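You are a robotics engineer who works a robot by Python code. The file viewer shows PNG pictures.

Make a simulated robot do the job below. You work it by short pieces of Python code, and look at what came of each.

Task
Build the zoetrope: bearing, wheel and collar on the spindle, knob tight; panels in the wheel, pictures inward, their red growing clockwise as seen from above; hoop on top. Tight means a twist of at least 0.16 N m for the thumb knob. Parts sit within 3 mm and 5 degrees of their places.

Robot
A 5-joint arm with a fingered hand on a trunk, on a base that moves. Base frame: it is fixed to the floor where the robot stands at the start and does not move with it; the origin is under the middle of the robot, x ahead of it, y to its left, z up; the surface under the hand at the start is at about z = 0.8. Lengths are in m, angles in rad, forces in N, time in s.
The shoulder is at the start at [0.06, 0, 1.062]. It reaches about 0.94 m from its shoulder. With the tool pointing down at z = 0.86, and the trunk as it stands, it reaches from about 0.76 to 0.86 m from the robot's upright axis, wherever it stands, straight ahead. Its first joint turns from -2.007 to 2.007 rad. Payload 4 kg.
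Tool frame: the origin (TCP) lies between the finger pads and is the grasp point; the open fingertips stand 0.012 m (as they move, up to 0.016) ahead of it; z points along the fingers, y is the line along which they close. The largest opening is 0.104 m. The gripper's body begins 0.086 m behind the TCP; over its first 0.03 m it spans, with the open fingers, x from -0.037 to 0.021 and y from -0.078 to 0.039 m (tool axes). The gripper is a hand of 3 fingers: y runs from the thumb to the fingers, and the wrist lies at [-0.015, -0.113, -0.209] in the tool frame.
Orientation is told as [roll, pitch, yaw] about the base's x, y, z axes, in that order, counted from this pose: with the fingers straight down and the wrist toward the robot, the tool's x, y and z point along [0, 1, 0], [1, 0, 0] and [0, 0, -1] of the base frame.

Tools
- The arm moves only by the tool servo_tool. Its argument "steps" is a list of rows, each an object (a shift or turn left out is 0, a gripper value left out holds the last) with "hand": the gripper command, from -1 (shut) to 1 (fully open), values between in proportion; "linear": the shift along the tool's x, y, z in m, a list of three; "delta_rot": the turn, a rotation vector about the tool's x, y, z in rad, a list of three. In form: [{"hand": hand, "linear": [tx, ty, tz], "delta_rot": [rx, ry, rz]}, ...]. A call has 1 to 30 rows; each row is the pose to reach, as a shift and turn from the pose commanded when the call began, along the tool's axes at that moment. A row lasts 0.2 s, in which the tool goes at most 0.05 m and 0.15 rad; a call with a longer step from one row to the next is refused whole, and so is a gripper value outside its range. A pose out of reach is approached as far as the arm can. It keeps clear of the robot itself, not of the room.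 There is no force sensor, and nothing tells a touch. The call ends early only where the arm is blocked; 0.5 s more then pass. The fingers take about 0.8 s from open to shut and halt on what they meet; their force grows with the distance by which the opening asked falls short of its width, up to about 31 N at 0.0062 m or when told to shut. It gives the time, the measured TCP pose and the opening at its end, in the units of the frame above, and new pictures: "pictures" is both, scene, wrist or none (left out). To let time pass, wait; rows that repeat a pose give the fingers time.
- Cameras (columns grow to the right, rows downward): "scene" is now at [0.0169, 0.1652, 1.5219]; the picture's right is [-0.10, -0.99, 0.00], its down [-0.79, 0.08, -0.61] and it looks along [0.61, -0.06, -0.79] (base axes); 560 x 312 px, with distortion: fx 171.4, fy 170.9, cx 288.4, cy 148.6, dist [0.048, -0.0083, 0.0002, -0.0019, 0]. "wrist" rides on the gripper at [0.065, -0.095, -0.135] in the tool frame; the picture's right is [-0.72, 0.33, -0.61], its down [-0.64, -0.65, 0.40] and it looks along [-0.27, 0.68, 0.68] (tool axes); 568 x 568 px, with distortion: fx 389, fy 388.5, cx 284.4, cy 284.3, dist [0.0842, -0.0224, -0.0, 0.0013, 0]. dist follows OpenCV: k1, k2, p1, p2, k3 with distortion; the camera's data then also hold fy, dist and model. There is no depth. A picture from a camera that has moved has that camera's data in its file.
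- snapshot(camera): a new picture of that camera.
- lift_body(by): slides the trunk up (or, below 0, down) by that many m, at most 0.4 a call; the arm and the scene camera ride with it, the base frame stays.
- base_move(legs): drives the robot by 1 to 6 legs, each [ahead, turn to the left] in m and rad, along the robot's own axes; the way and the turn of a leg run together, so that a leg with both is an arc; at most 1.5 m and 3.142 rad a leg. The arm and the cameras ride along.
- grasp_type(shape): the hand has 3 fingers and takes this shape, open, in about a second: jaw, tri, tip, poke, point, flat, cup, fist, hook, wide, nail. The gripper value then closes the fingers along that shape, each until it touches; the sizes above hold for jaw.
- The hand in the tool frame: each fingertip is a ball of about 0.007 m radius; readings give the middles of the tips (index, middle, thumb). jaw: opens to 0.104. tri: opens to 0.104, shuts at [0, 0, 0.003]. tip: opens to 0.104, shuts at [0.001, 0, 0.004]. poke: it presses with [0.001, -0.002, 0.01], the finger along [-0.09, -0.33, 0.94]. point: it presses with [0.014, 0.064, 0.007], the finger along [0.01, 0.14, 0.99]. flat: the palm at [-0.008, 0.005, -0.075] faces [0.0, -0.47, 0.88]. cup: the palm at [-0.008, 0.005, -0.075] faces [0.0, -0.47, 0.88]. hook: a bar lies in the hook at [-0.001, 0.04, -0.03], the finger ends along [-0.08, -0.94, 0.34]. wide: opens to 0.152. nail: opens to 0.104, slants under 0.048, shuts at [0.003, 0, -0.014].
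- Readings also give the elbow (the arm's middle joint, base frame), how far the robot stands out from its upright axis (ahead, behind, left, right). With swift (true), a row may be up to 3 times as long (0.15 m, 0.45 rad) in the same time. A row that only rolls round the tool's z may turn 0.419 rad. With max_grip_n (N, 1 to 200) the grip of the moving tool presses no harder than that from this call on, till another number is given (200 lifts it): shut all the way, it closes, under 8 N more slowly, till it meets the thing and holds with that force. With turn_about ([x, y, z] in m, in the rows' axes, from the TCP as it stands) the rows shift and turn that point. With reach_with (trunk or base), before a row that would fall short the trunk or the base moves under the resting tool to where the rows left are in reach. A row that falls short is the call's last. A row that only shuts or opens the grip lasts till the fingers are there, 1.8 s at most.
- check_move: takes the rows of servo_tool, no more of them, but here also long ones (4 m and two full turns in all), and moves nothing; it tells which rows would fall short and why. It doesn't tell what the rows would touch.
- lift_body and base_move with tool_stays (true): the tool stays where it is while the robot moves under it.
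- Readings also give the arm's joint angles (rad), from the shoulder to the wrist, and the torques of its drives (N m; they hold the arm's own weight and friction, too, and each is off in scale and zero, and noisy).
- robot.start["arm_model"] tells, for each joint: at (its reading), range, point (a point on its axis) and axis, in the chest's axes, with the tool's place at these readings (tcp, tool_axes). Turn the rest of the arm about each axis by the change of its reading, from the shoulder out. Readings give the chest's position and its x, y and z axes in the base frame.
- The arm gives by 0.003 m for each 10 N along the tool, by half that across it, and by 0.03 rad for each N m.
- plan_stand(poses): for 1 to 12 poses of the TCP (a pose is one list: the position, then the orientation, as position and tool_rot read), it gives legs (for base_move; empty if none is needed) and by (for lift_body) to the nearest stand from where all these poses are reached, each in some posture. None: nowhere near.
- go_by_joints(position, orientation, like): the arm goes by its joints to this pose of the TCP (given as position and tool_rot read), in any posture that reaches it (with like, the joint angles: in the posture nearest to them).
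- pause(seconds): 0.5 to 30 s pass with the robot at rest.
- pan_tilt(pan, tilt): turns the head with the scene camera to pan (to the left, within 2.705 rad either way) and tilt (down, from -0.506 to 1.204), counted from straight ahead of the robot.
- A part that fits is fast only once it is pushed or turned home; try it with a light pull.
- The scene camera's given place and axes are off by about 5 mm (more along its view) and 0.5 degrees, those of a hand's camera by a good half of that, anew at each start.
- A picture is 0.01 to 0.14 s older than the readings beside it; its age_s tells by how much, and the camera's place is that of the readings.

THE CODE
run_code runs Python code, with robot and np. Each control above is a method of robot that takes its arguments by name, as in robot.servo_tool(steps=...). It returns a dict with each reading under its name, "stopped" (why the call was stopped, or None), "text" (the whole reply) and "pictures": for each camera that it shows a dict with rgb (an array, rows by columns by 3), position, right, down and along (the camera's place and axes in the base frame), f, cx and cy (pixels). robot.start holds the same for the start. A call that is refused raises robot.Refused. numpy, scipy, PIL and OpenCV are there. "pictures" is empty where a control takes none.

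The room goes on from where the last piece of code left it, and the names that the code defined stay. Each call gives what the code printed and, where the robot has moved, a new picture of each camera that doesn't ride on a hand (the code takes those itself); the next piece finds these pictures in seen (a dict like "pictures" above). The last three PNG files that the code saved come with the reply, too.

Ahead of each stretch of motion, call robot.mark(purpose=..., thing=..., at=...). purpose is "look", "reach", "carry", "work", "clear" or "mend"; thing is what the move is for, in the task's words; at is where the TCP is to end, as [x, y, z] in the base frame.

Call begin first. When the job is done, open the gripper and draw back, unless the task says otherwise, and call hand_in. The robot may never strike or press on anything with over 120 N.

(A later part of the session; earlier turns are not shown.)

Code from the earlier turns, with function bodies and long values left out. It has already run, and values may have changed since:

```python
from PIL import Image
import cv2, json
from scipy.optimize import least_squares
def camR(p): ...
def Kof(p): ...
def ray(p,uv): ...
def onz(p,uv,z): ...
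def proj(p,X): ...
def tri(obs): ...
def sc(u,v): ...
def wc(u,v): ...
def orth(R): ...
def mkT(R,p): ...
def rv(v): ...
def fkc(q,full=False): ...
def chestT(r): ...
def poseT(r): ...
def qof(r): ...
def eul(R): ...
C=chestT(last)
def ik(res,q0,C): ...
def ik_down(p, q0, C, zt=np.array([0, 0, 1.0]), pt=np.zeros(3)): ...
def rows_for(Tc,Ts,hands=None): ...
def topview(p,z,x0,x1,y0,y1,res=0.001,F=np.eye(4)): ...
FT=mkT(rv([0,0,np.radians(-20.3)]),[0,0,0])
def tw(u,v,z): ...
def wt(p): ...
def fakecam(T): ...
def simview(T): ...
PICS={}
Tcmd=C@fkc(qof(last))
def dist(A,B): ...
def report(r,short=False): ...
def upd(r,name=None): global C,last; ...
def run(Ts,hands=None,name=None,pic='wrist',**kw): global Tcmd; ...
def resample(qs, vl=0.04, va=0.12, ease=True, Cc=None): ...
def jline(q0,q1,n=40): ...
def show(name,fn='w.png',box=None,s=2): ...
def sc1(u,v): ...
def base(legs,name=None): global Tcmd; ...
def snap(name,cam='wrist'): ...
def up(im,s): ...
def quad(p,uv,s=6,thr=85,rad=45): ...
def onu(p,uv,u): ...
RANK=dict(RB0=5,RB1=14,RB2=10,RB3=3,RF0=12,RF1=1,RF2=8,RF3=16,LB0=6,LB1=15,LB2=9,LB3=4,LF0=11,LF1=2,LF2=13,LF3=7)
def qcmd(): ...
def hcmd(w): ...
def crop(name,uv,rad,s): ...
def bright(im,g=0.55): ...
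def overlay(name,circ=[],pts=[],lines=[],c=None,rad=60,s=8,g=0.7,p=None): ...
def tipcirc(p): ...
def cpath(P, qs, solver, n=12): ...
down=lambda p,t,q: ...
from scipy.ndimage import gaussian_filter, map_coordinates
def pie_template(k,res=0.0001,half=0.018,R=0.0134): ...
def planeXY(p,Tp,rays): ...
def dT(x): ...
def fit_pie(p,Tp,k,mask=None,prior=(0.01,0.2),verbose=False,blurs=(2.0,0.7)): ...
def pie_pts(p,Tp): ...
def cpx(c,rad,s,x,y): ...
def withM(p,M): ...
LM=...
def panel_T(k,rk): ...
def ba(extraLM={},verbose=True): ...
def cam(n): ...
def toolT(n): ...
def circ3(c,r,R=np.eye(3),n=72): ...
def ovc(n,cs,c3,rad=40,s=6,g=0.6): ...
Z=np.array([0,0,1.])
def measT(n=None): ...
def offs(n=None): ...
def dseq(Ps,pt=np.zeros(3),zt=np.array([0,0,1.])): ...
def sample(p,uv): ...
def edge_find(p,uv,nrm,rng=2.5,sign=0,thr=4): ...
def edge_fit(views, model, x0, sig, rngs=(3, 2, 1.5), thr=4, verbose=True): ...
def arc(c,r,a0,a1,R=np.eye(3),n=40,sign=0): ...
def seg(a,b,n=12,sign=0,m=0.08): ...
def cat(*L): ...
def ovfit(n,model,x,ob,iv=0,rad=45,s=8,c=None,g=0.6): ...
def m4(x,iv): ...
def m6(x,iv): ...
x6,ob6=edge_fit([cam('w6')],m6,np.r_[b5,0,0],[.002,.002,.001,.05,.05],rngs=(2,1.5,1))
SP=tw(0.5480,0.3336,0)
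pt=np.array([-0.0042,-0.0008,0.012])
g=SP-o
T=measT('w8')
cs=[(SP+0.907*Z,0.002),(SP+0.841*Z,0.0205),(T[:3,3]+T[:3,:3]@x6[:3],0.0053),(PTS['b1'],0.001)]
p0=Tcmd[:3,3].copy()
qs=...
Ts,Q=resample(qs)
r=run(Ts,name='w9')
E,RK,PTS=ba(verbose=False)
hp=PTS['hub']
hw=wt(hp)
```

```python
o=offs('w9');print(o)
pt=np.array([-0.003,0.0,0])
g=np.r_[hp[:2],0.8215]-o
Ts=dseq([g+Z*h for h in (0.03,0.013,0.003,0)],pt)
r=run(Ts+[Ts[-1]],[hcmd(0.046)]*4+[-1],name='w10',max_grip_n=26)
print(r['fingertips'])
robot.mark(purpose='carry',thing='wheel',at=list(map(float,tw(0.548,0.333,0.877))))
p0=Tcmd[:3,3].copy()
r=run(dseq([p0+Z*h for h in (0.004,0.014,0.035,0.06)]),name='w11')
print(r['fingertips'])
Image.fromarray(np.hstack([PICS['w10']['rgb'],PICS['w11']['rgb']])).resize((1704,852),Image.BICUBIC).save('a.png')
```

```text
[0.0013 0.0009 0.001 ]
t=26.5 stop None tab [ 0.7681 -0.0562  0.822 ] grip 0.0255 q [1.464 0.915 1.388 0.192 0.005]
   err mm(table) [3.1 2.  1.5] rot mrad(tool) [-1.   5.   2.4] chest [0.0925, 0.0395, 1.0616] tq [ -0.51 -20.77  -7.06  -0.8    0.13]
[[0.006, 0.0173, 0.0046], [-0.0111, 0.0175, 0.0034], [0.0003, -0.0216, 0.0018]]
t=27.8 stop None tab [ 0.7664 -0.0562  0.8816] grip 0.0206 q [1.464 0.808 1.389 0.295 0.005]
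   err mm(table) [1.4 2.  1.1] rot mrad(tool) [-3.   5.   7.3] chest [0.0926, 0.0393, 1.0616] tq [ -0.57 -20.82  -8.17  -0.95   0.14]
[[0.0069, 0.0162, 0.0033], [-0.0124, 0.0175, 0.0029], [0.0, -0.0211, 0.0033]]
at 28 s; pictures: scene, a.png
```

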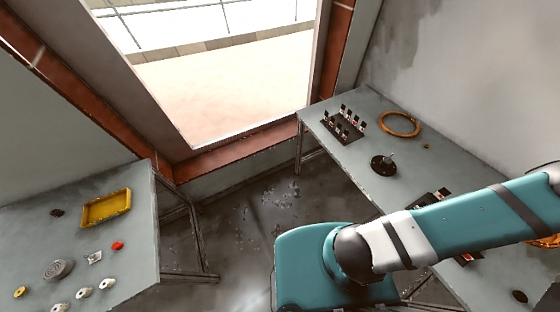

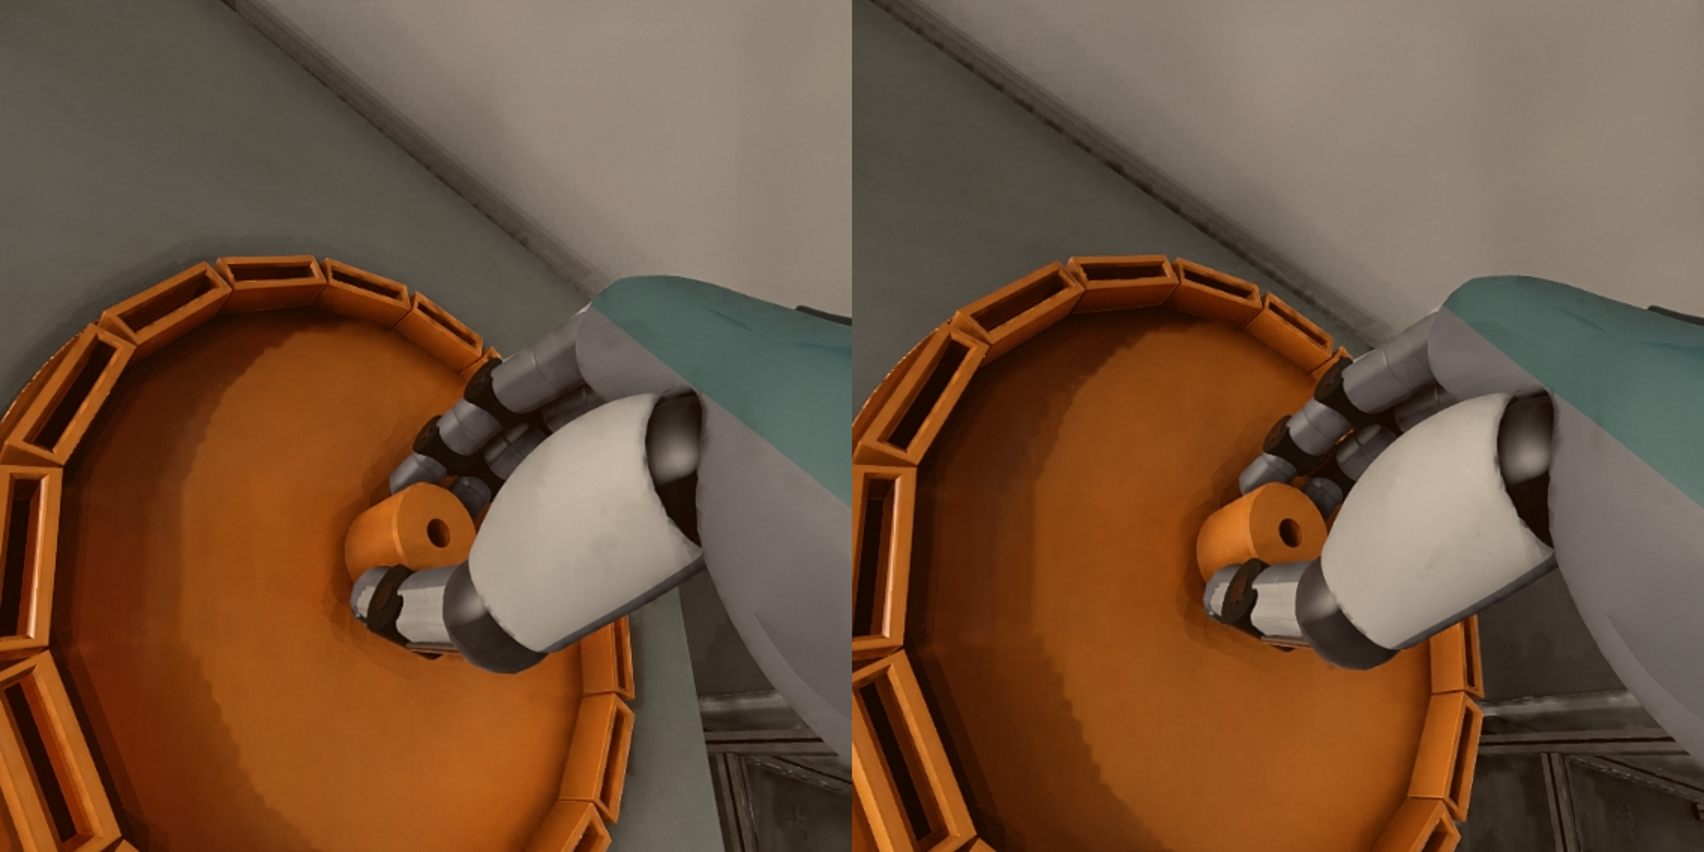

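```python
HP=np.array([(568,195),(415,178),(388,200),(336,218),(312,235),(280,265),(262,295),(250,320),(265,340),(300,350),(305,380),(280,375),(232,372),(216,420),(220,442),(285,472),(330,468),(372,452),(468,392),(486,452),(568,525)])
HM=np.ones((568,568),np.uint8);cv2.fillPoly(HM,[HP],0);HM=HM>0
def camm(n,m=None):
    p=cam(n);p['mask']=HM if m is None else m;return p
def wheel_edges(T,G,ks=range(16),hub=True,n=8):
    ri,ro,hl,dz,rh,rb=G[:6]
    L=[]
    for k in ks:
        A=T@mkT(rv([0,0,k*np.pi/8]),[0,0,dz]); f=lambda x,y:A[:3,3]+A[:3,0]*x+A[:3,1]*y
        L+=[seg(f(ri,hl),f(ri,-hl),n),seg(f(ro,-hl),f(ro,hl),n),seg(f(ri+.003,-hl),f(ro,-hl),3),seg(f(ro,hl),f(ri+.003,hl),3)]
    if hub: L+=[arc(T[:3,3],rh,0,360,T[:3,:3],40),arc(T[:3,3],rb,0,360,T[:3,:3],24)]
    return cat(*L)
Tw0=mkT(FT[:3,:3]@rv([0,0,-0.01]),hp)
def mw(x,iv): return wheel_edges(Tw0@dT([x[0],x[1],0,0,0,x[2]]),x[3:9])
xw,obw=edge_fit([camm('w9')],mw,[0,0,0,0.087,0.0975,0.0175,-0.006,0.015,0.0042],[.002,.002,.03,.003,.003,.002,.003,.001,.001],rngs=(3,2,1.5,1.2),thr=6);print(xw)
Image.fromarray(ovfit('w9',mw,xw,obw,c=(180,390),rad=180,s=4,g=0.8)).save('a.png')
```

```text
edgefit n 165 med 0.33 inl 0.75 sd [0.04 0.06 0.69 0.07 0.07 0.07 0.12 0.06 0.07]
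[-0.     -0.0002  0.0064  0.088   0.0976  0.0167 -0.006   0.0149  0.0043]
at 28 s; pictures: a.png
```

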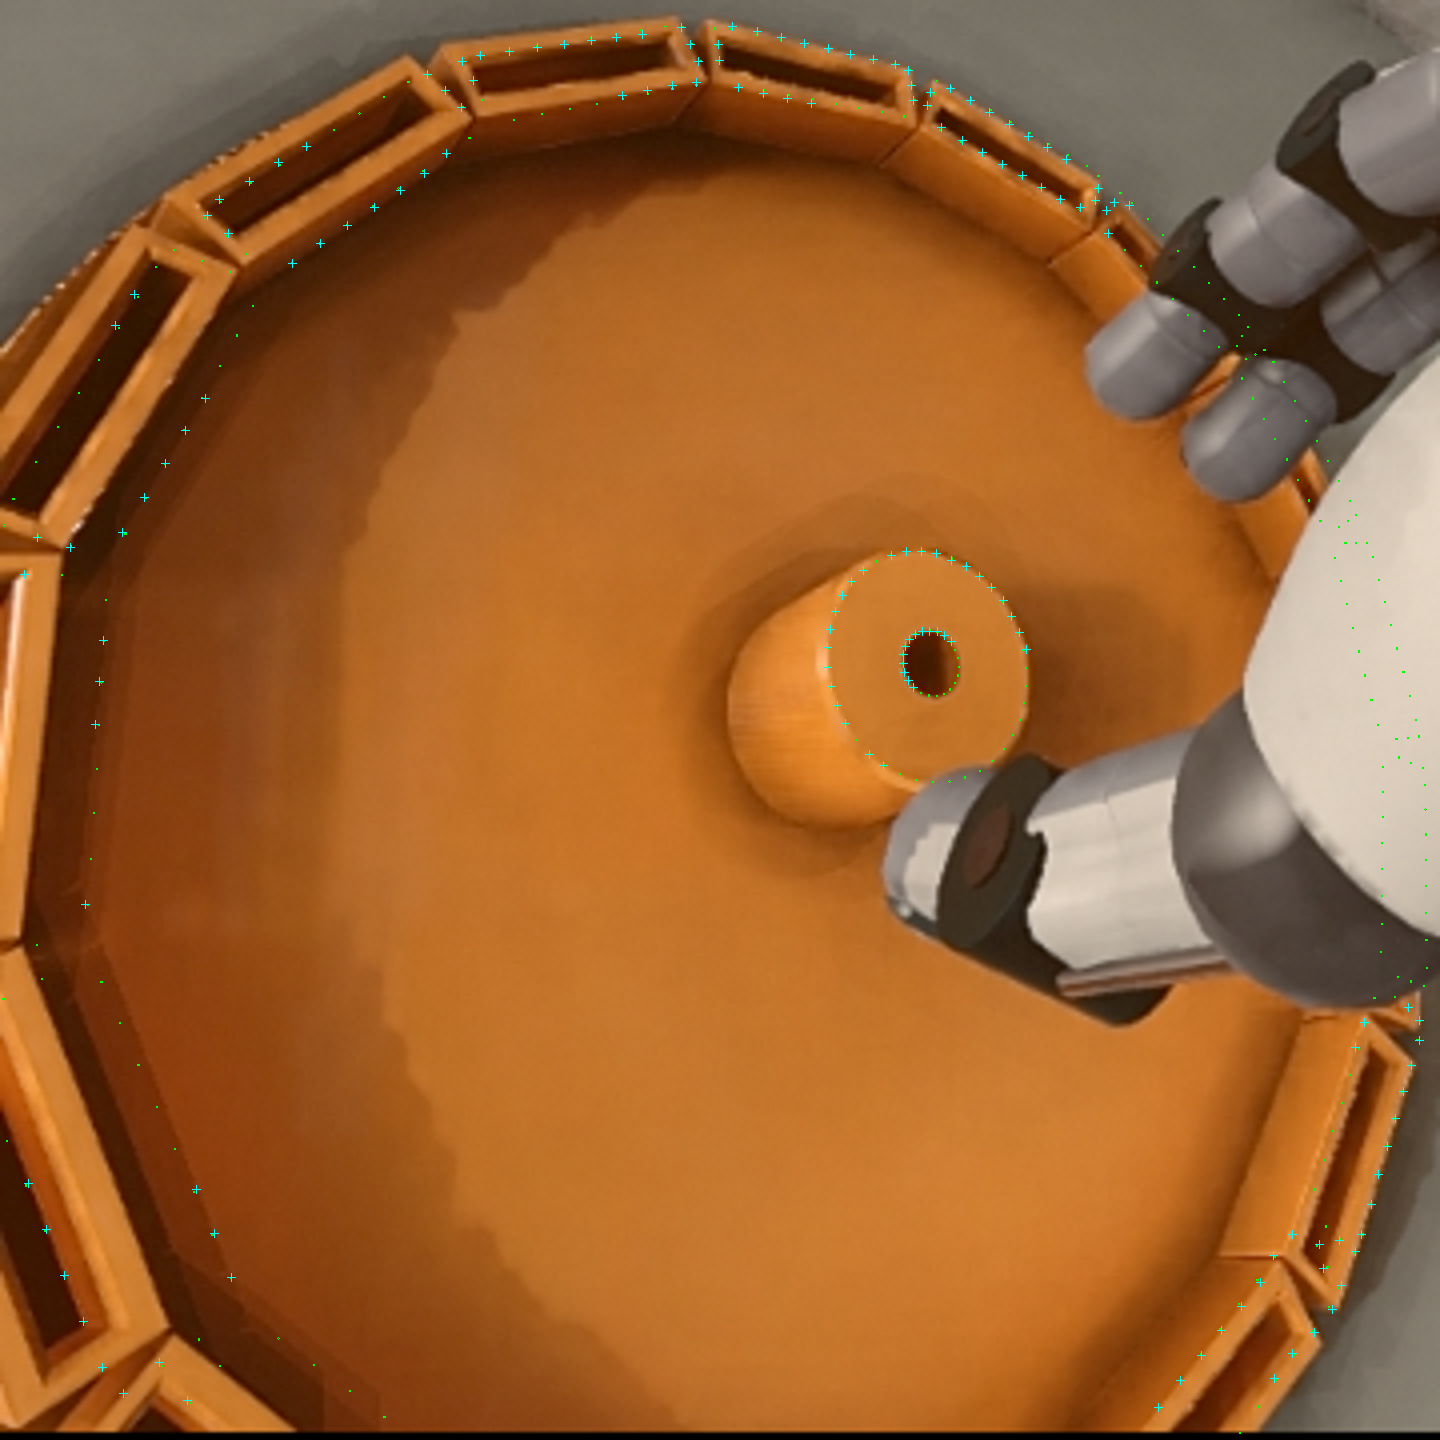

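```python
cl={-11.25:(918,125),11.25:(706,80),33.75:(470,118),56.25:(236,268),78.75:(62,550),101.25:(22,945),123.75:(170,1333),-123.75:(1283,1257),-101.25:(1368,1022)}
p=cam('w9')
def rs(x):
    T=Tw0@dT([x[0],x[1],0,0,0,x[2]])
    P=np.array([[x[3]*np.cos(np.radians(a)),x[3]*np.sin(np.radians(a)),x[4]] for a in cl])@T[:3,:3].T+T[:3,3]
    return np.r_[(proj(p,P)-np.array([cpx((180,390),180,4,*v) for v in cl.values()])).ravel(),x[:2]/0.0002]
s=least_squares(rs,[0,0,0,0.09,-0.006]);print(s.x,np.round(s.fun,1))
ri=s.x[3]*np.cos(np.pi/16)
xw,obw=edge_fit([camm('w9')],mw,[s.x[0],s.x[1],s.x[2],ri,ri+0.0105,0.0175,s.x[4],0.015,0.0042],[.002,.002,.03,.003,.003,.002,.003,.001,.001],rngs=(2,1.5,1.2),thr=6);print(xw)
Image.fromarray(ovfit('w9',mw,xw,obw,c=(180,390),rad=180,s=4,g=0.8)).save('a.png')
```

```text
[-0.0035 -0.0027  0.2722  0.0958 -0.0233] [  5.6  15.6   8.   12.4   8.8   7.8   6.8   1.9  -0.6  -4.1 -12.5  -8.6 -24.6  -4.4  10.3 -35.5  -4.  -38.  -17.3 -13.7]
edgefit n 80 med 0.51 inl 0.62 sd [0.11 0.13 1.14 0.14 0.17 0.13 0.29 0.15 0.27]
[-0.0032 -0.0028  0.2704  0.0944  0.1051  0.0177 -0.0245  0.0153  0.0053]
at 28 s; pictures: a.png
```

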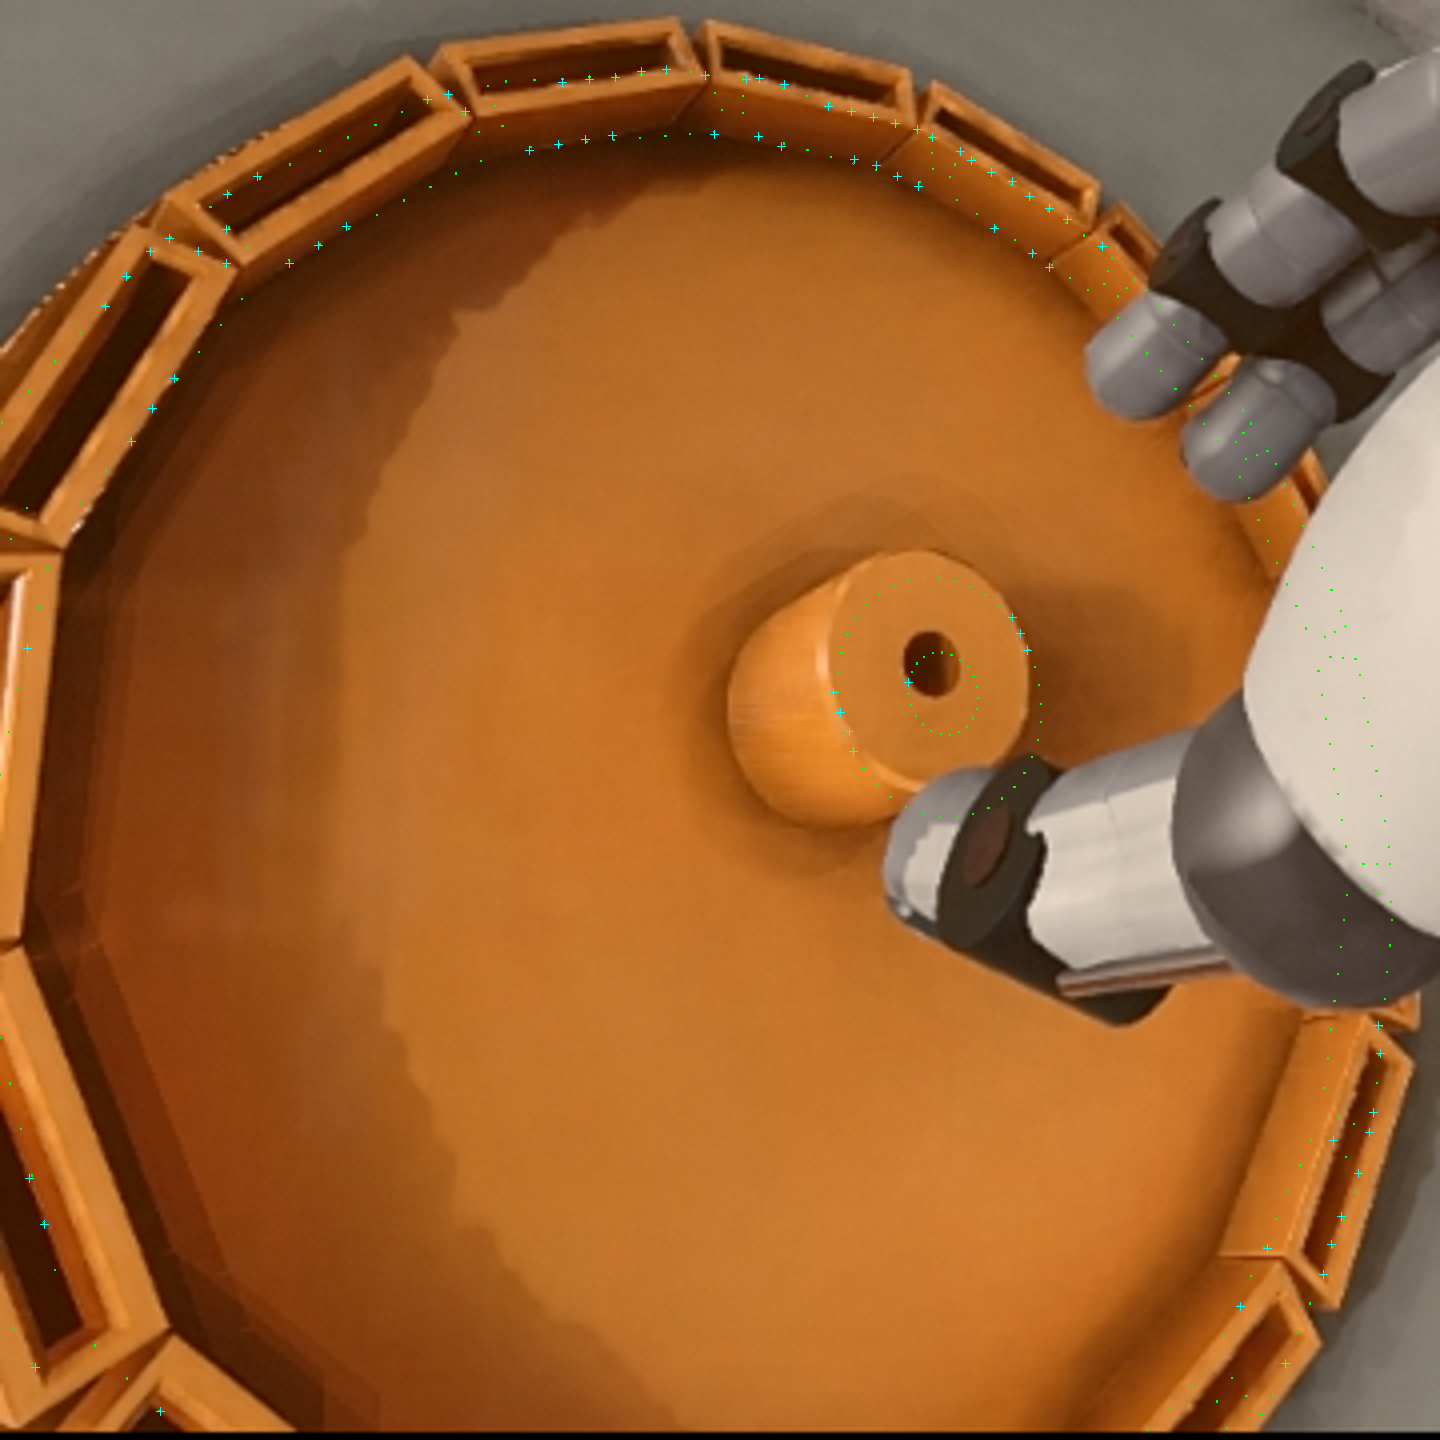

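```python
cl={11.25:(918,125),33.75:(706,80),56.25:(470,118),78.75:(236,268),101.25:(62,550),123.75:(22,945),146.25:(170,1333),-123.75:(1283,1257),-101.25:(1368,1022)}
s=least_squares(rs,[0,0,0,0.09,-0.006]);print(s.x,np.round(s.fun,1))
ri=s.x[3]*np.cos(np.pi/16)
xw,obw=edge_fit([camm('w9')],mw,[s.x[0],s.x[1],s.x[2],ri,ri+0.0105,0.0175,s.x[4],0.015,0.0042],[.002,.002,.03,.003,.003,.002,.003,.001,.001],rngs=(2,1.5,1.2),thr=6);print(xw)
GW=xw[3:9].copy()
Tw9=Tw0@dT([xw[0],xw[1],0,0,0,xw[2]])
def fit_wheel(n,T,sig=(.003,.003,.003,.05,.05,.05),rngs=(5,3,2,1.2),mask=None,ks=range(16),hub=True):
    m=lambda x,iv: wheel_edges(T@dT(x),GW,ks,hub)
    x,ob=edge_fit([camm(n,mask)],m,np.zeros(6),sig,rngs=rngs,thr=6)
    return T@dT(x),(m,x,ob)
T10,f10=fit_wheel('w10',Tw9)
H10=np.linalg.inv(toolT('w10'))@T10
T11,f11=fit_wheel('w11',toolT('w11')@H10)
H11=np.linalg.inv(toolT('w11'))@T11
print(wt(T10[:3,3]),T10[:3,2]);print(H10[:3,3],H10[:3,2]);print(H11[:3,3],H11[:3,2])
Image.fromarray(np.hstack([ovfit('w9',mw,xw,obw,c=(180,390),rad=180,s=3,g=0.8)[:,:900],ovfit('w11',*f11,c=(200,350),rad=180,s=3,g=0.8)])).save('a.png')
```

```text
[-0.0002 -0.0001 -0.0232  0.0934 -0.012 ] [-0.   0.2  0.6  0.1  0.7 -0.1  0.5 -0.  -0.6  0.6 -1.  -0.5 -0.2 -0.3 -0.   0.2 -0.4 -2.7 -0.8 -0.7]
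edgefit n 208 med 0.1 inl 0.98 sd [0.04 0.05 0.4  0.05 0.07 0.04 0.1  0.05 0.06]
[-0.0001 -0.0003 -0.0243  0.0916  0.1028  0.0179 -0.0122  0.015   0.0043]
edgefit n 196 med 0.16 inl 0.96 sd [0.04 0.02 0.05 0.68 0.68 0.42]
edgefit n 197 med 0.17 inl 0.97 sd [0.04 0.02 0.05 0.66 0.66 0.42]
[ 0.7664 -0.0611  0.829 ] [-0.0009  0.      1.    ]
[-0.0034 -0.     -0.0084] [ 0.0032  0.0034 -1.    ]
[-0.0037  0.0004 -0.0079] [-0.0054  0.0057 -1.    ]
at 28 s; pictures: a.png
```

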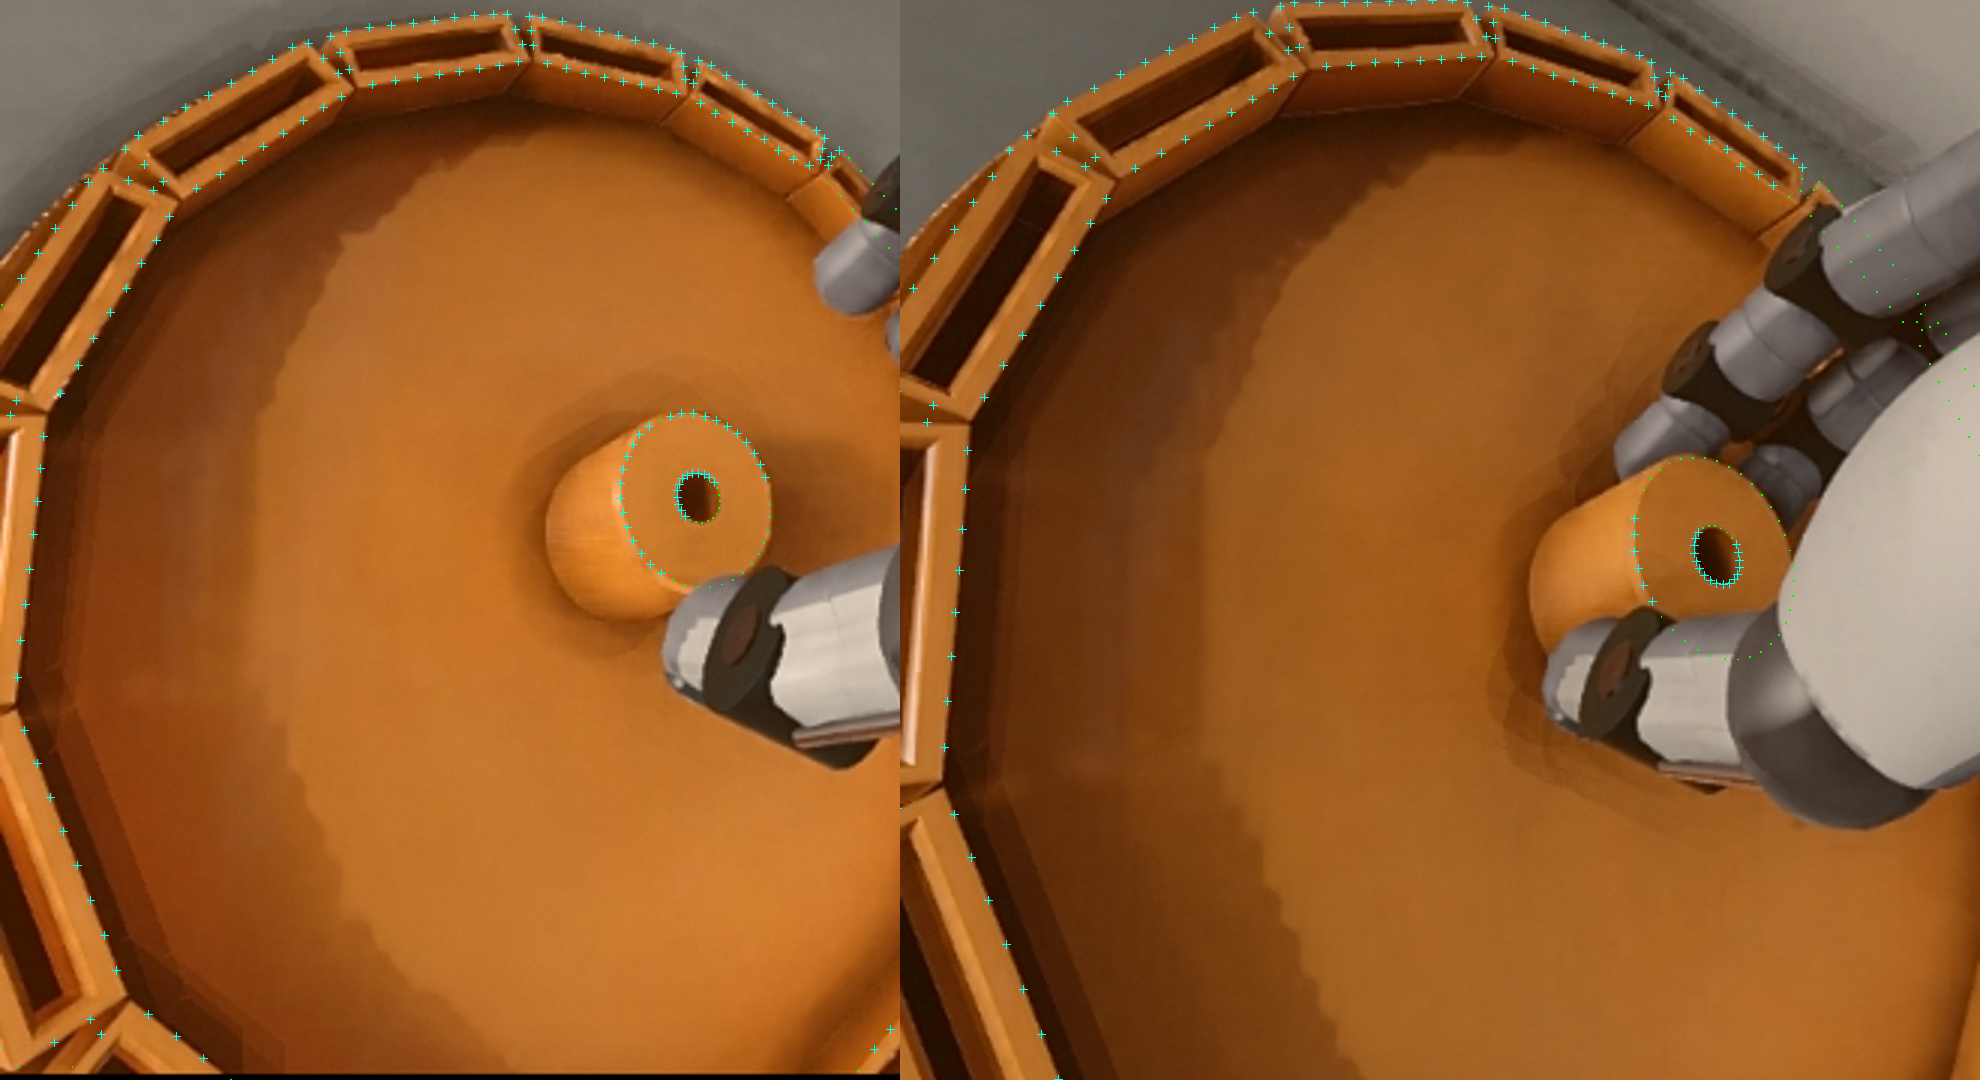

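```python
pt=(H11@[0,0,-0.031,1])[:3];zt=-H11[:3,2]
oS=np.array([0.002,0.0003,0.0006])
g=SP-oS
cur=Tcmd[:3,3]+Tcmd[:3,:3]@pt
qs=cpath([cur,cur+0.045*Z+tw(-0.002,0.003,0),tw(0.735,0.05,0.932),tw(0.61,0.26,0.932),g+0.922*Z+tw(0.004,-0.005,0),g+0.913*Z],qcmd(),lambda p,t,q:ik_down(p,q,C,zt,pt))
Ts,Q=resample(qs,vl=0.035)
r=run(Ts,name='w12')
T12,f12=fit_wheel('w12',toolT('w12')@H11)
H12=np.linalg.inv(toolT('w12'))@T12
print(H12[:3,3],H12[:3,2]);print('hole',wt((T12@[0,0,-0.031,1])[:3]),FT[:3,:3].T@T12[:3,2], 'by reading',wt((poseT(r)@H12@[0,0,-0.031,1])[:3]),'cmd',wt((Tcmd@H12@[0,0,-0.031,1])[:3]+oS))
show('w12')
```

```text
t=31.5 stop None tab [0.5462 0.3374 0.9383] grip 0.0202 q [ 0.768  0.236  2.166  0.087 -0.012]
   err mm(table) [1.7 1.7 2.8] rot mrad(tool) [-2.3 -1.6 -1.7] chest [0.0924, 0.0396, 1.0616] tq [ -1.18 -12.62  -7.17  -0.78   0.14]
edgefit n 168 med 0.3 inl 0.83 sd [0.05 0.03 0.06 0.8  0.8  0.61]
[-0.0031  0.0006 -0.0079] [-0.0191  0.0123 -0.9997]
hole [0.5476 0.3348 0.9131] [ 0.0086 -0.0086  0.9999] by reading [0.5476 0.3351 0.9152] cmd [0.5476 0.3345 0.913 ]
at 32 s; pictures: scene, w.png
```

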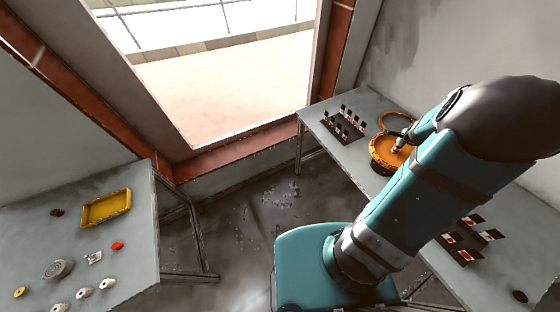

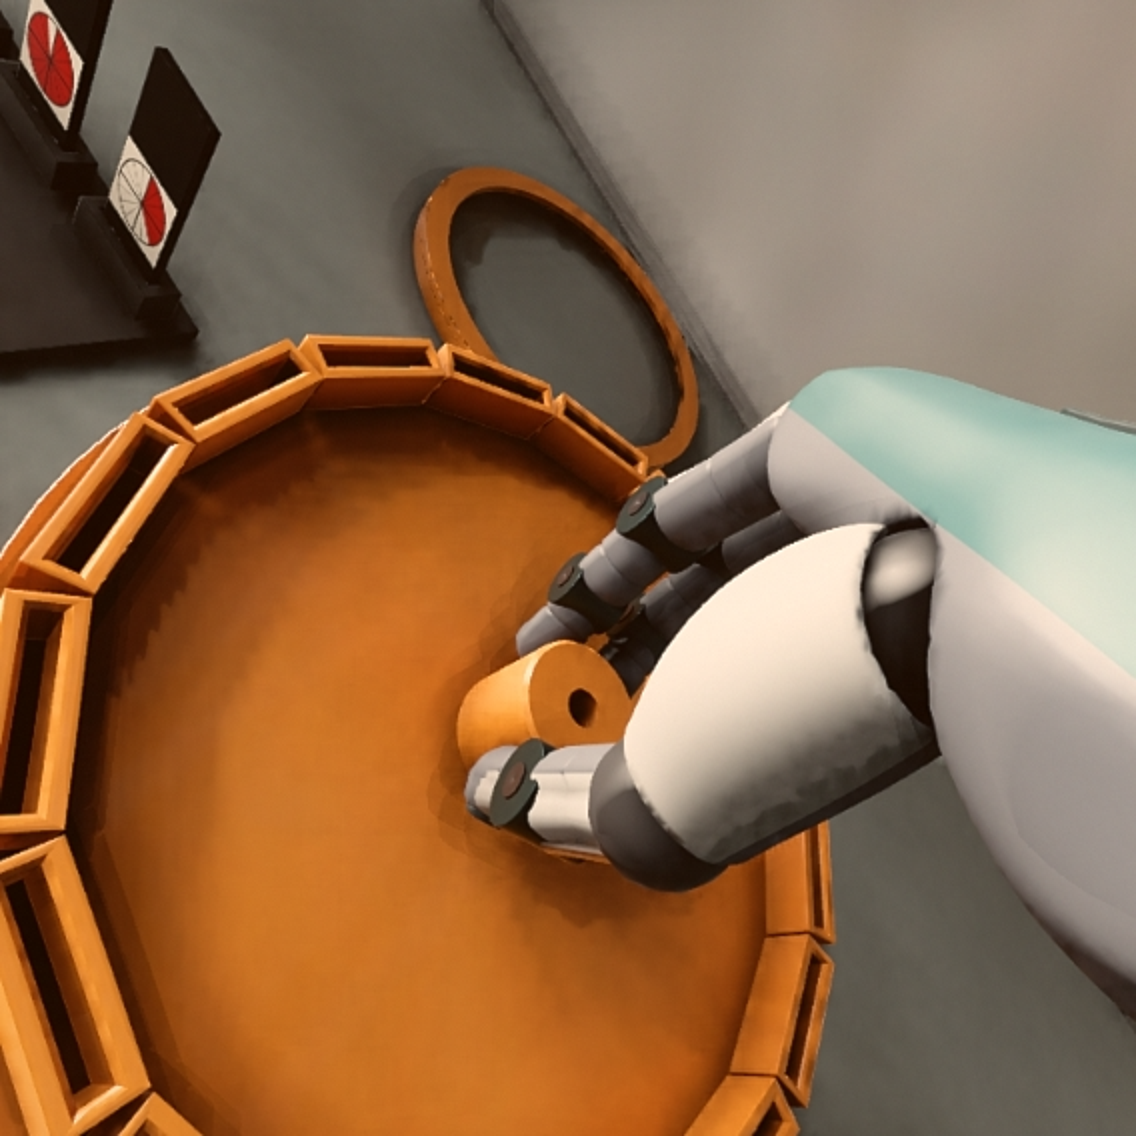

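```python
def wheel_score(n,T,mask=None,ks=range(16)):
    p=camm(n,mask);P,Tg,sg=wheel_edges(T,GW,ks,False,6); uv=proj(p,P); t=proj(p,P+1e-4*Tg)-uv; t/=np.linalg.norm(t,axis=1)[:,None]; nn=np.c_[t[:,1],-t[:,0]]
    ok=(uv>2).all(1)&(uv<565).all(1)&(((P-p['position'])@p['along'])>0.03); ok[ok]&=p['mask'][uv[ok,1].astype(int),uv[ok,0].astype(int)]
    im=PICS[n].setdefault('sm',gaussian_filter(p['rgb'].astype(np.float32),(0.8,0.8,0)))
    s=lambda a:np.stack([map_coordinates(im[...,c],[a[:,1],a[:,0]],order=1) for c in range(3)],-1)
    return np.minimum(np.linalg.norm(s(uv[ok]+nn[ok])-s(uv[ok]-nn[ok]),axis=1),40).mean()
best=[]
for a in (-0.03,-0.015,0,0.015,0.03):
    T,f=fit_wheel('w12',T12@dT([0,0,0,0,0,a]),rngs=(3,2,1.5,1.2)); best.append((wheel_score('w12',T),T,f))
_,T12,f12=max(best,key=lambda b:b[0]);print([round(b[0],1) for b in best])
H12=np.linalg.inv(toolT('w12'))@T12
print(H12[:3,3],H12[:3,2]);print('hole',wt((T12@[0,0,-0.031,1])[:3]),FT[:3,:3].T@T12[:3,2])
for n in ('w12','w6','w7','w3'):
  for k in ('LB0',):
    p=cam(n);Tp0=panel_T(k,RK)
    Tp,e=fit_pie(p,Tp0,RANK[k]); print(n,k,proj(p,Tp[:3,3]),proj(p,Tp[:3,3])-proj(p,Tp0[:3,3]),e)
Image.fromarray(ovfit('w12',*f12,c=(210,360),rad=210,s=3,g=0.8)).save('a.png')
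```

```text
edgefit n 194 med 0.12 inl 0.95 sd [0.03 0.02 0.04 0.53 0.59 0.34]
edgefit n 194 med 0.12 inl 0.95 sd [0.03 0.02 0.04 0.54 0.59 0.35]
edgefit n 175 med 0.28 inl 0.89 sd [0.05 0.03 0.06 0.84 0.75 0.6 ]
edgefit n 168 med 0.33 inl 0.79 sd [0.06 0.03 0.06 0.95 0.8  0.74]
edgefit n 162 med 0.38 inl 0.79 sd [0.05 0.04 0.06 0.97 0.86 0.63]
[np.float32(37.8), np.float32(37.8), np.float32(34.6), np.float32(34.6), np.float32(33.3)]
[-0.0032  0.0007 -0.0079] [-0.0197  0.0128 -0.9997]
hole [0.5477 0.3348 0.9131] [ 0.0093 -0.0089  0.9999]
w12 LB0 [ 70.3549 101.4692] [-1.4108  0.7401] 16.690010804309026
w6 LB0 [17.1334 86.6541] [ 0.002  -0.6127] 16.893803230519367
w7 LB0 [75.7924 76.9773] [1.8944 1.8297] 16.974272735452043
w3 LB0 [86.8828 91.3143] [0.44   0.8286] 15.633713184714571
at 32 s; pictures: a.png
```

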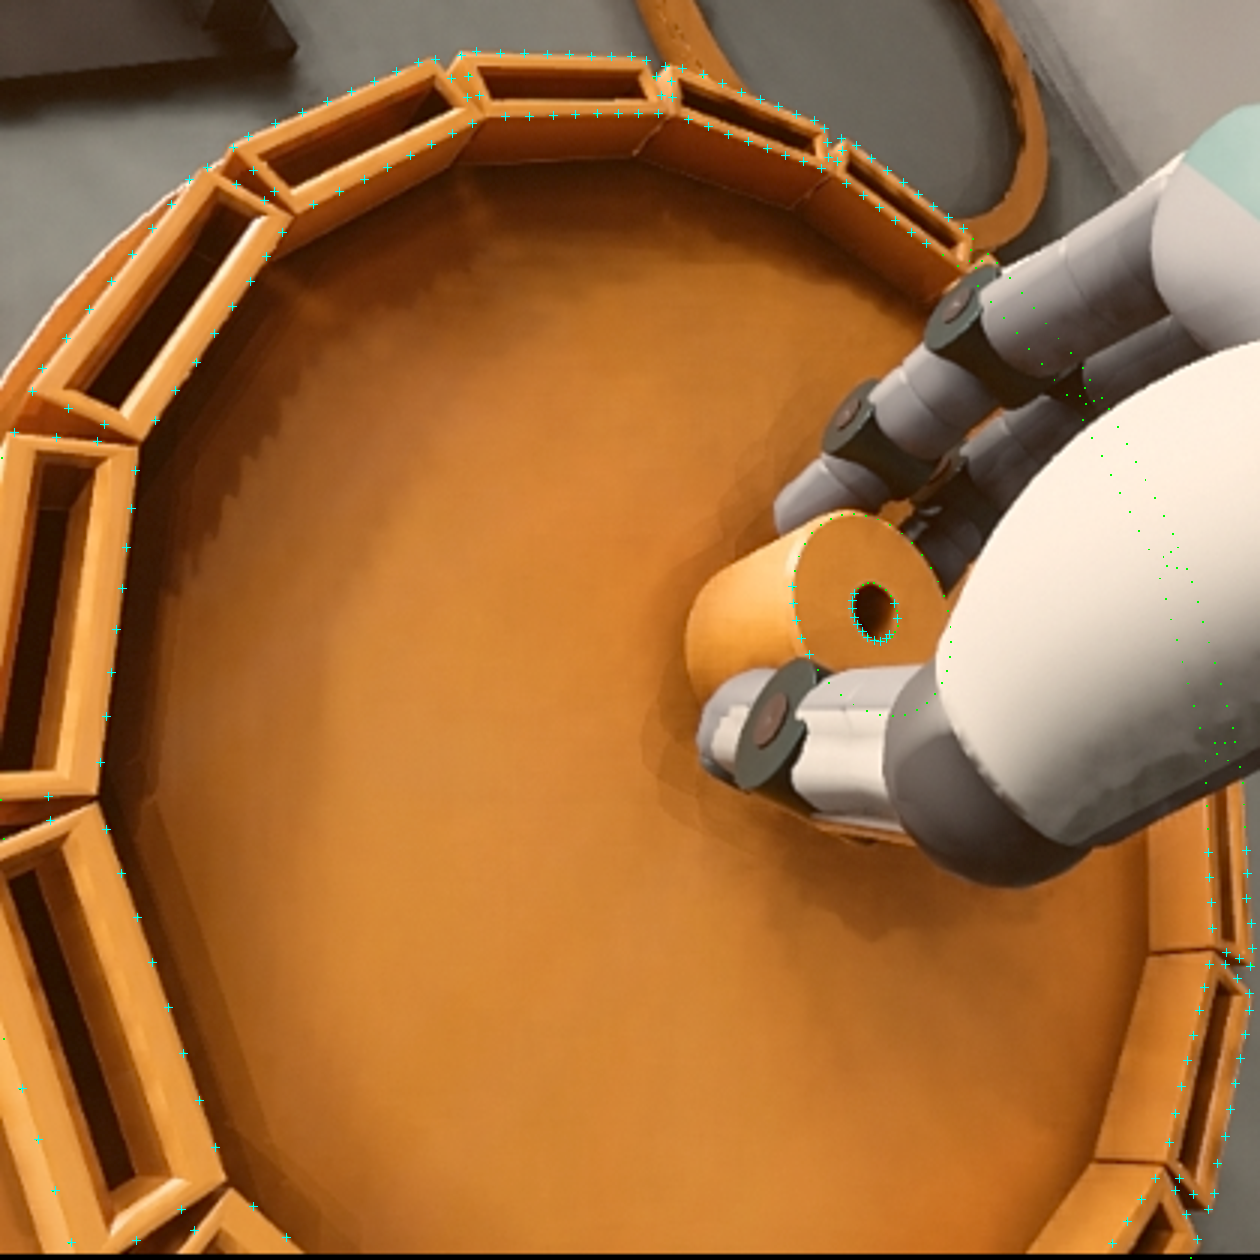

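```python
pt=(H12@[0,0,-0.031,1])[:3];zt=-H12[:3,2]; zt=0.5*(zt+(-H11[:3,2]));zt/=np.linalg.norm(zt)
g=SP-oS
r=run(dseq([g+z*Z for z in (0.910,0.905,0.900,0.897)],pt,zt),name='w13')
def best_wheel(n,T,yaws=(-0.02,0,0.02),**kw):
    best=[]
    for a in yaws:
        Tn,f=fit_wheel(n,T@dT([0,0,0,0,0,a]),**kw); best.append((wheel_score(n,Tn,kw.get('mask')),Tn,f))
    return max(best,key=lambda b:b[0])[1:]
T13,f13=best_wheel('w13',toolT('w13')@H12)
H13=np.linalg.inv(toolT('w13'))@T13
print(H13[:3,3],H13[:3,2]);print('hole',wt((T13@[0,0,-0.031,1])[:3]),FT[:3,:3].T@T13[:3,2])
```

```text
t=32.8 stop None tab [0.546  0.3359 0.9216] grip 0.0202 q [ 0.768  0.271  2.18   0.031 -0.023]
   err mm(table) [1.4 0.8 2.1] rot mrad(tool) [-2.7 -2.4 -2. ] chest [0.0924, 0.0396, 1.0616] tq [ -0.85 -13.06  -6.16  -0.94   0.15]
edgefit n 177 med 0.29 inl 0.89 sd [0.06 0.03 0.05 0.71 0.74 0.53]
edgefit n 192 med 0.13 inl 0.96 sd [0.03 0.02 0.04 0.53 0.59 0.34]
edgefit n 193 med 0.14 inl 0.96 sd [0.03 0.02 0.04 0.53 0.59 0.34]
[-0.0032  0.0007 -0.008 ] [-0.0185  0.0198 -0.9996]
hole [0.548  0.3333 0.8979] [ 0.0093 -0.001   1.    ]
at 33 s; pictures: scene
```

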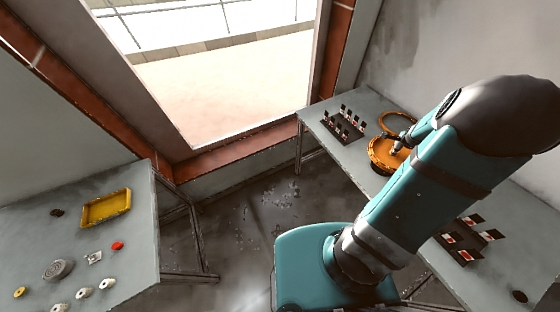

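```python
pt=(H13@[0,0,-0.031,1])[:3];zt=-H13[:3,2]
r=run(dseq([g+z*Z for z in (0.893,0.887,0.878,0.868,0.860,0.8555,0.853)],pt,zt),name='w14')
T14,f14=best_wheel('w14',toolT('w14')@H13)
H14=np.linalg.inv(toolT('w14'))@T14
print(H14[:3,3],H14[:3,2]);print('top',wt(T14[:3,3]),FT[:3,:3].T@T14[:3,2])
show('w14')
```

```text
t=34.4 stop None tab [0.5457 0.3356 0.8777] grip 0.0207 q [ 0.766  0.374  2.208 -0.108 -0.028]
   err mm(table) [1.3 0.4 2.4] rot mrad(tool) [-3.2 -0.5  0.7] chest [0.0922, 0.0394, 1.0617] tq [ -1.11 -13.91  -6.46  -1.13   0.19]
edgefit n 149 med 0.45 inl 0.69 sd [0.07 0.05 0.07 1.06 0.95 0.94]
edgefit n 171 med 0.27 inl 0.91 sd [0.05 0.03 0.05 0.81 0.73 0.58]
edgefit n 186 med 0.16 inl 0.97 sd [0.04 0.02 0.04 0.65 0.6  0.39]
[-0.0034  0.0004 -0.0082] [-0.0188  0.0263 -0.9995]
top [0.5474 0.3337 0.8867] [0.0011 0.0017 1.    ]
at 34 s; pictures: scene, w.png
```

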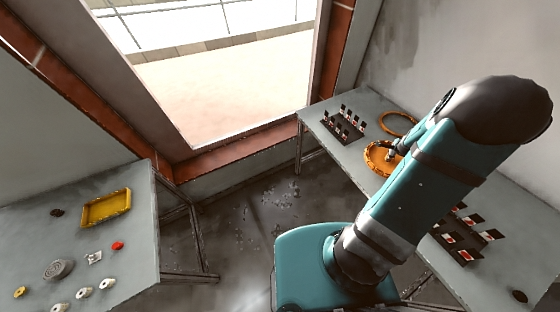

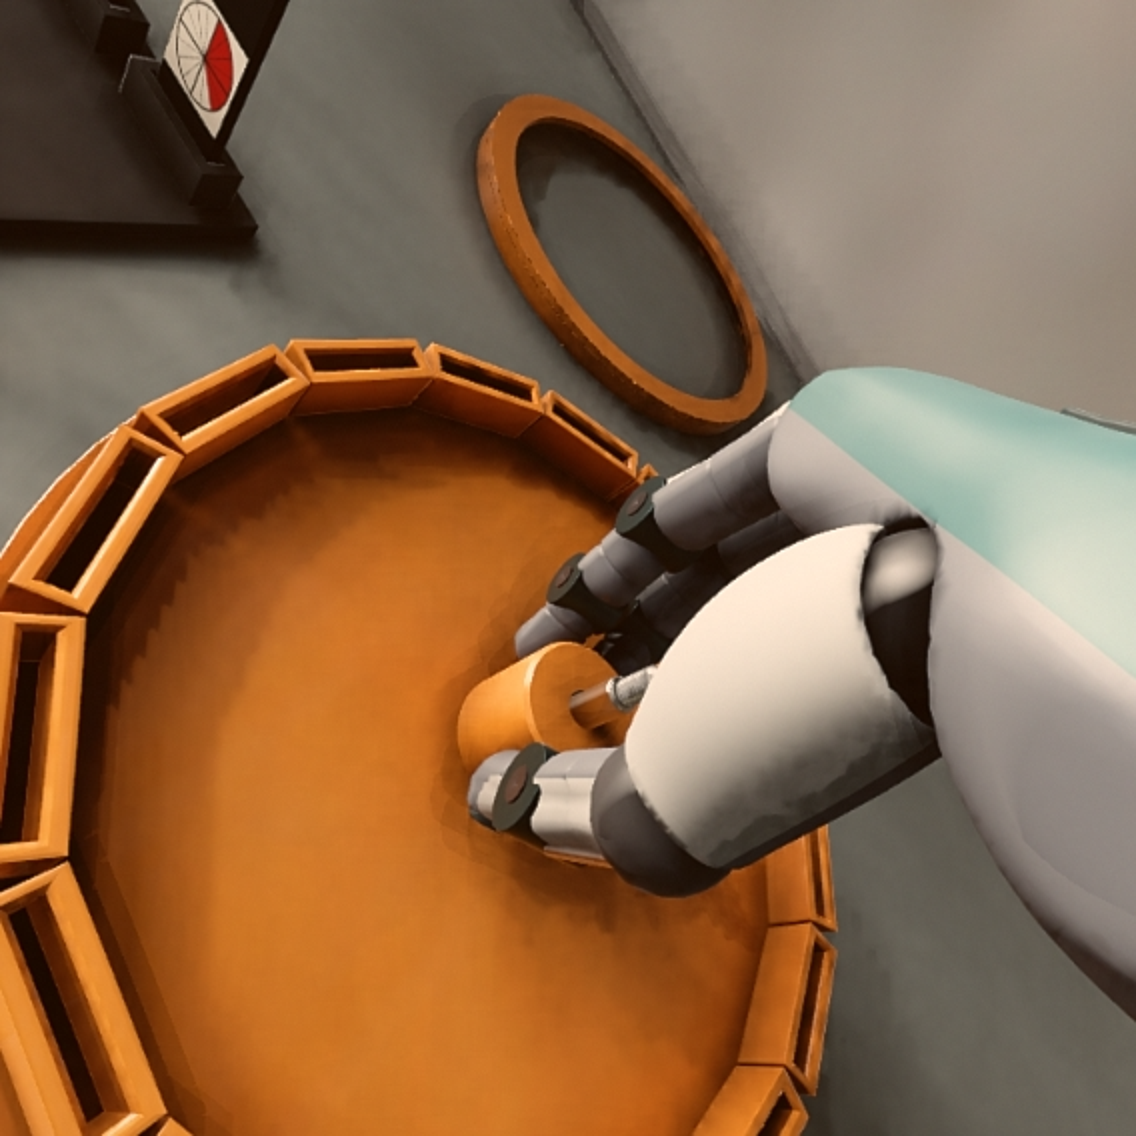

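```python
r=run(dseq([g+0.8503*Z],pt,zt),name='w15')
T15,f15=best_wheel('w15',T14,yaws=(0,))
print('top',wt(T15[:3,3]),(np.linalg.inv(toolT('w15'))@T15)[:3,3])
p0=Tcmd[:3,3].copy()
robot.mark(purpose='clear',thing='wheel',at=list(map(float,p0+0.06*Z)))
r=run([Tcmd.copy()]+dseq([p0+0.003*Z,p0+0.015*Z,p0+0.04*Z,p0+0.06*Z+tw(0.005,0,0)]),[hcmd(0.046)]*5,name='w16')
T16,f16=best_wheel('w16',T15,yaws=(-0.06,-0.03,0,0.03,0.06))
def yawT(T): return np.degrees(np.arctan2(*(FT[:3,:3].T@T[:3,0])[1::-1]))
print('top',wt(T16[:3,3]),FT[:3,:3].T@T16[:3,2],yawT(T15),yawT(T16))
show('w16')
```

```text
t=34.8 stop None tab [0.5456 0.3355 0.8773] grip 0.0207 q [ 0.766  0.375  2.208 -0.113 -0.028]
   err mm(table) [1.2 0.3 4.7] rot mrad(tool) [-5.1 -0.5  3.3] chest [0.0919, 0.0395, 1.0617] tq [ -0.92 -10.47  -5.02  -0.49   0.11]
edgefit n 191 med 0.1 inl 0.97 sd [0.04 0.02 0.04 0.65 0.58 0.39]
top [0.5467 0.3337 0.8855] [-0.0033  0.0005 -0.0084]
t=37.1 stop None tab [0.5502 0.337  0.9339] grip 0.0474 q [ 0.773  0.253  2.154  0.086 -0.002]
   err mm(table) [0.8 1.8 1.3] rot mrad(tool) [-3.   1.  -0.2] chest [0.0924, 0.0396, 1.0616] tq [ -0.93 -11.71  -6.4   -0.55   0.05]
edgefit n 164 med 0.36 inl 0.78 sd [0.06 0.05 0.1  1.47 1.25 0.98]
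edgefit n 172 med 0.23 inl 0.94 sd [0.06 0.04 0.08 1.28 1.04 0.79]
edgefit n 185 med 0.16 inl 0.95 sd [0.05 0.04 0.07 1.15 0.87 0.63]
edgefit n 185 med 0.15 inl 0.95 sd [0.05 0.04 0.07 1.15 0.86 0.62]
edgefit n 178 med 0.27 inl 0.87 sd [0.06 0.05 0.09 1.33 0.99 0.88]
top [0.5471 0.3344 0.8855] [ 0.0034 -0.0006  1.    ] 39.6231344798584 39.66569735918696
at 37 s; pictures: scene, w.png
```

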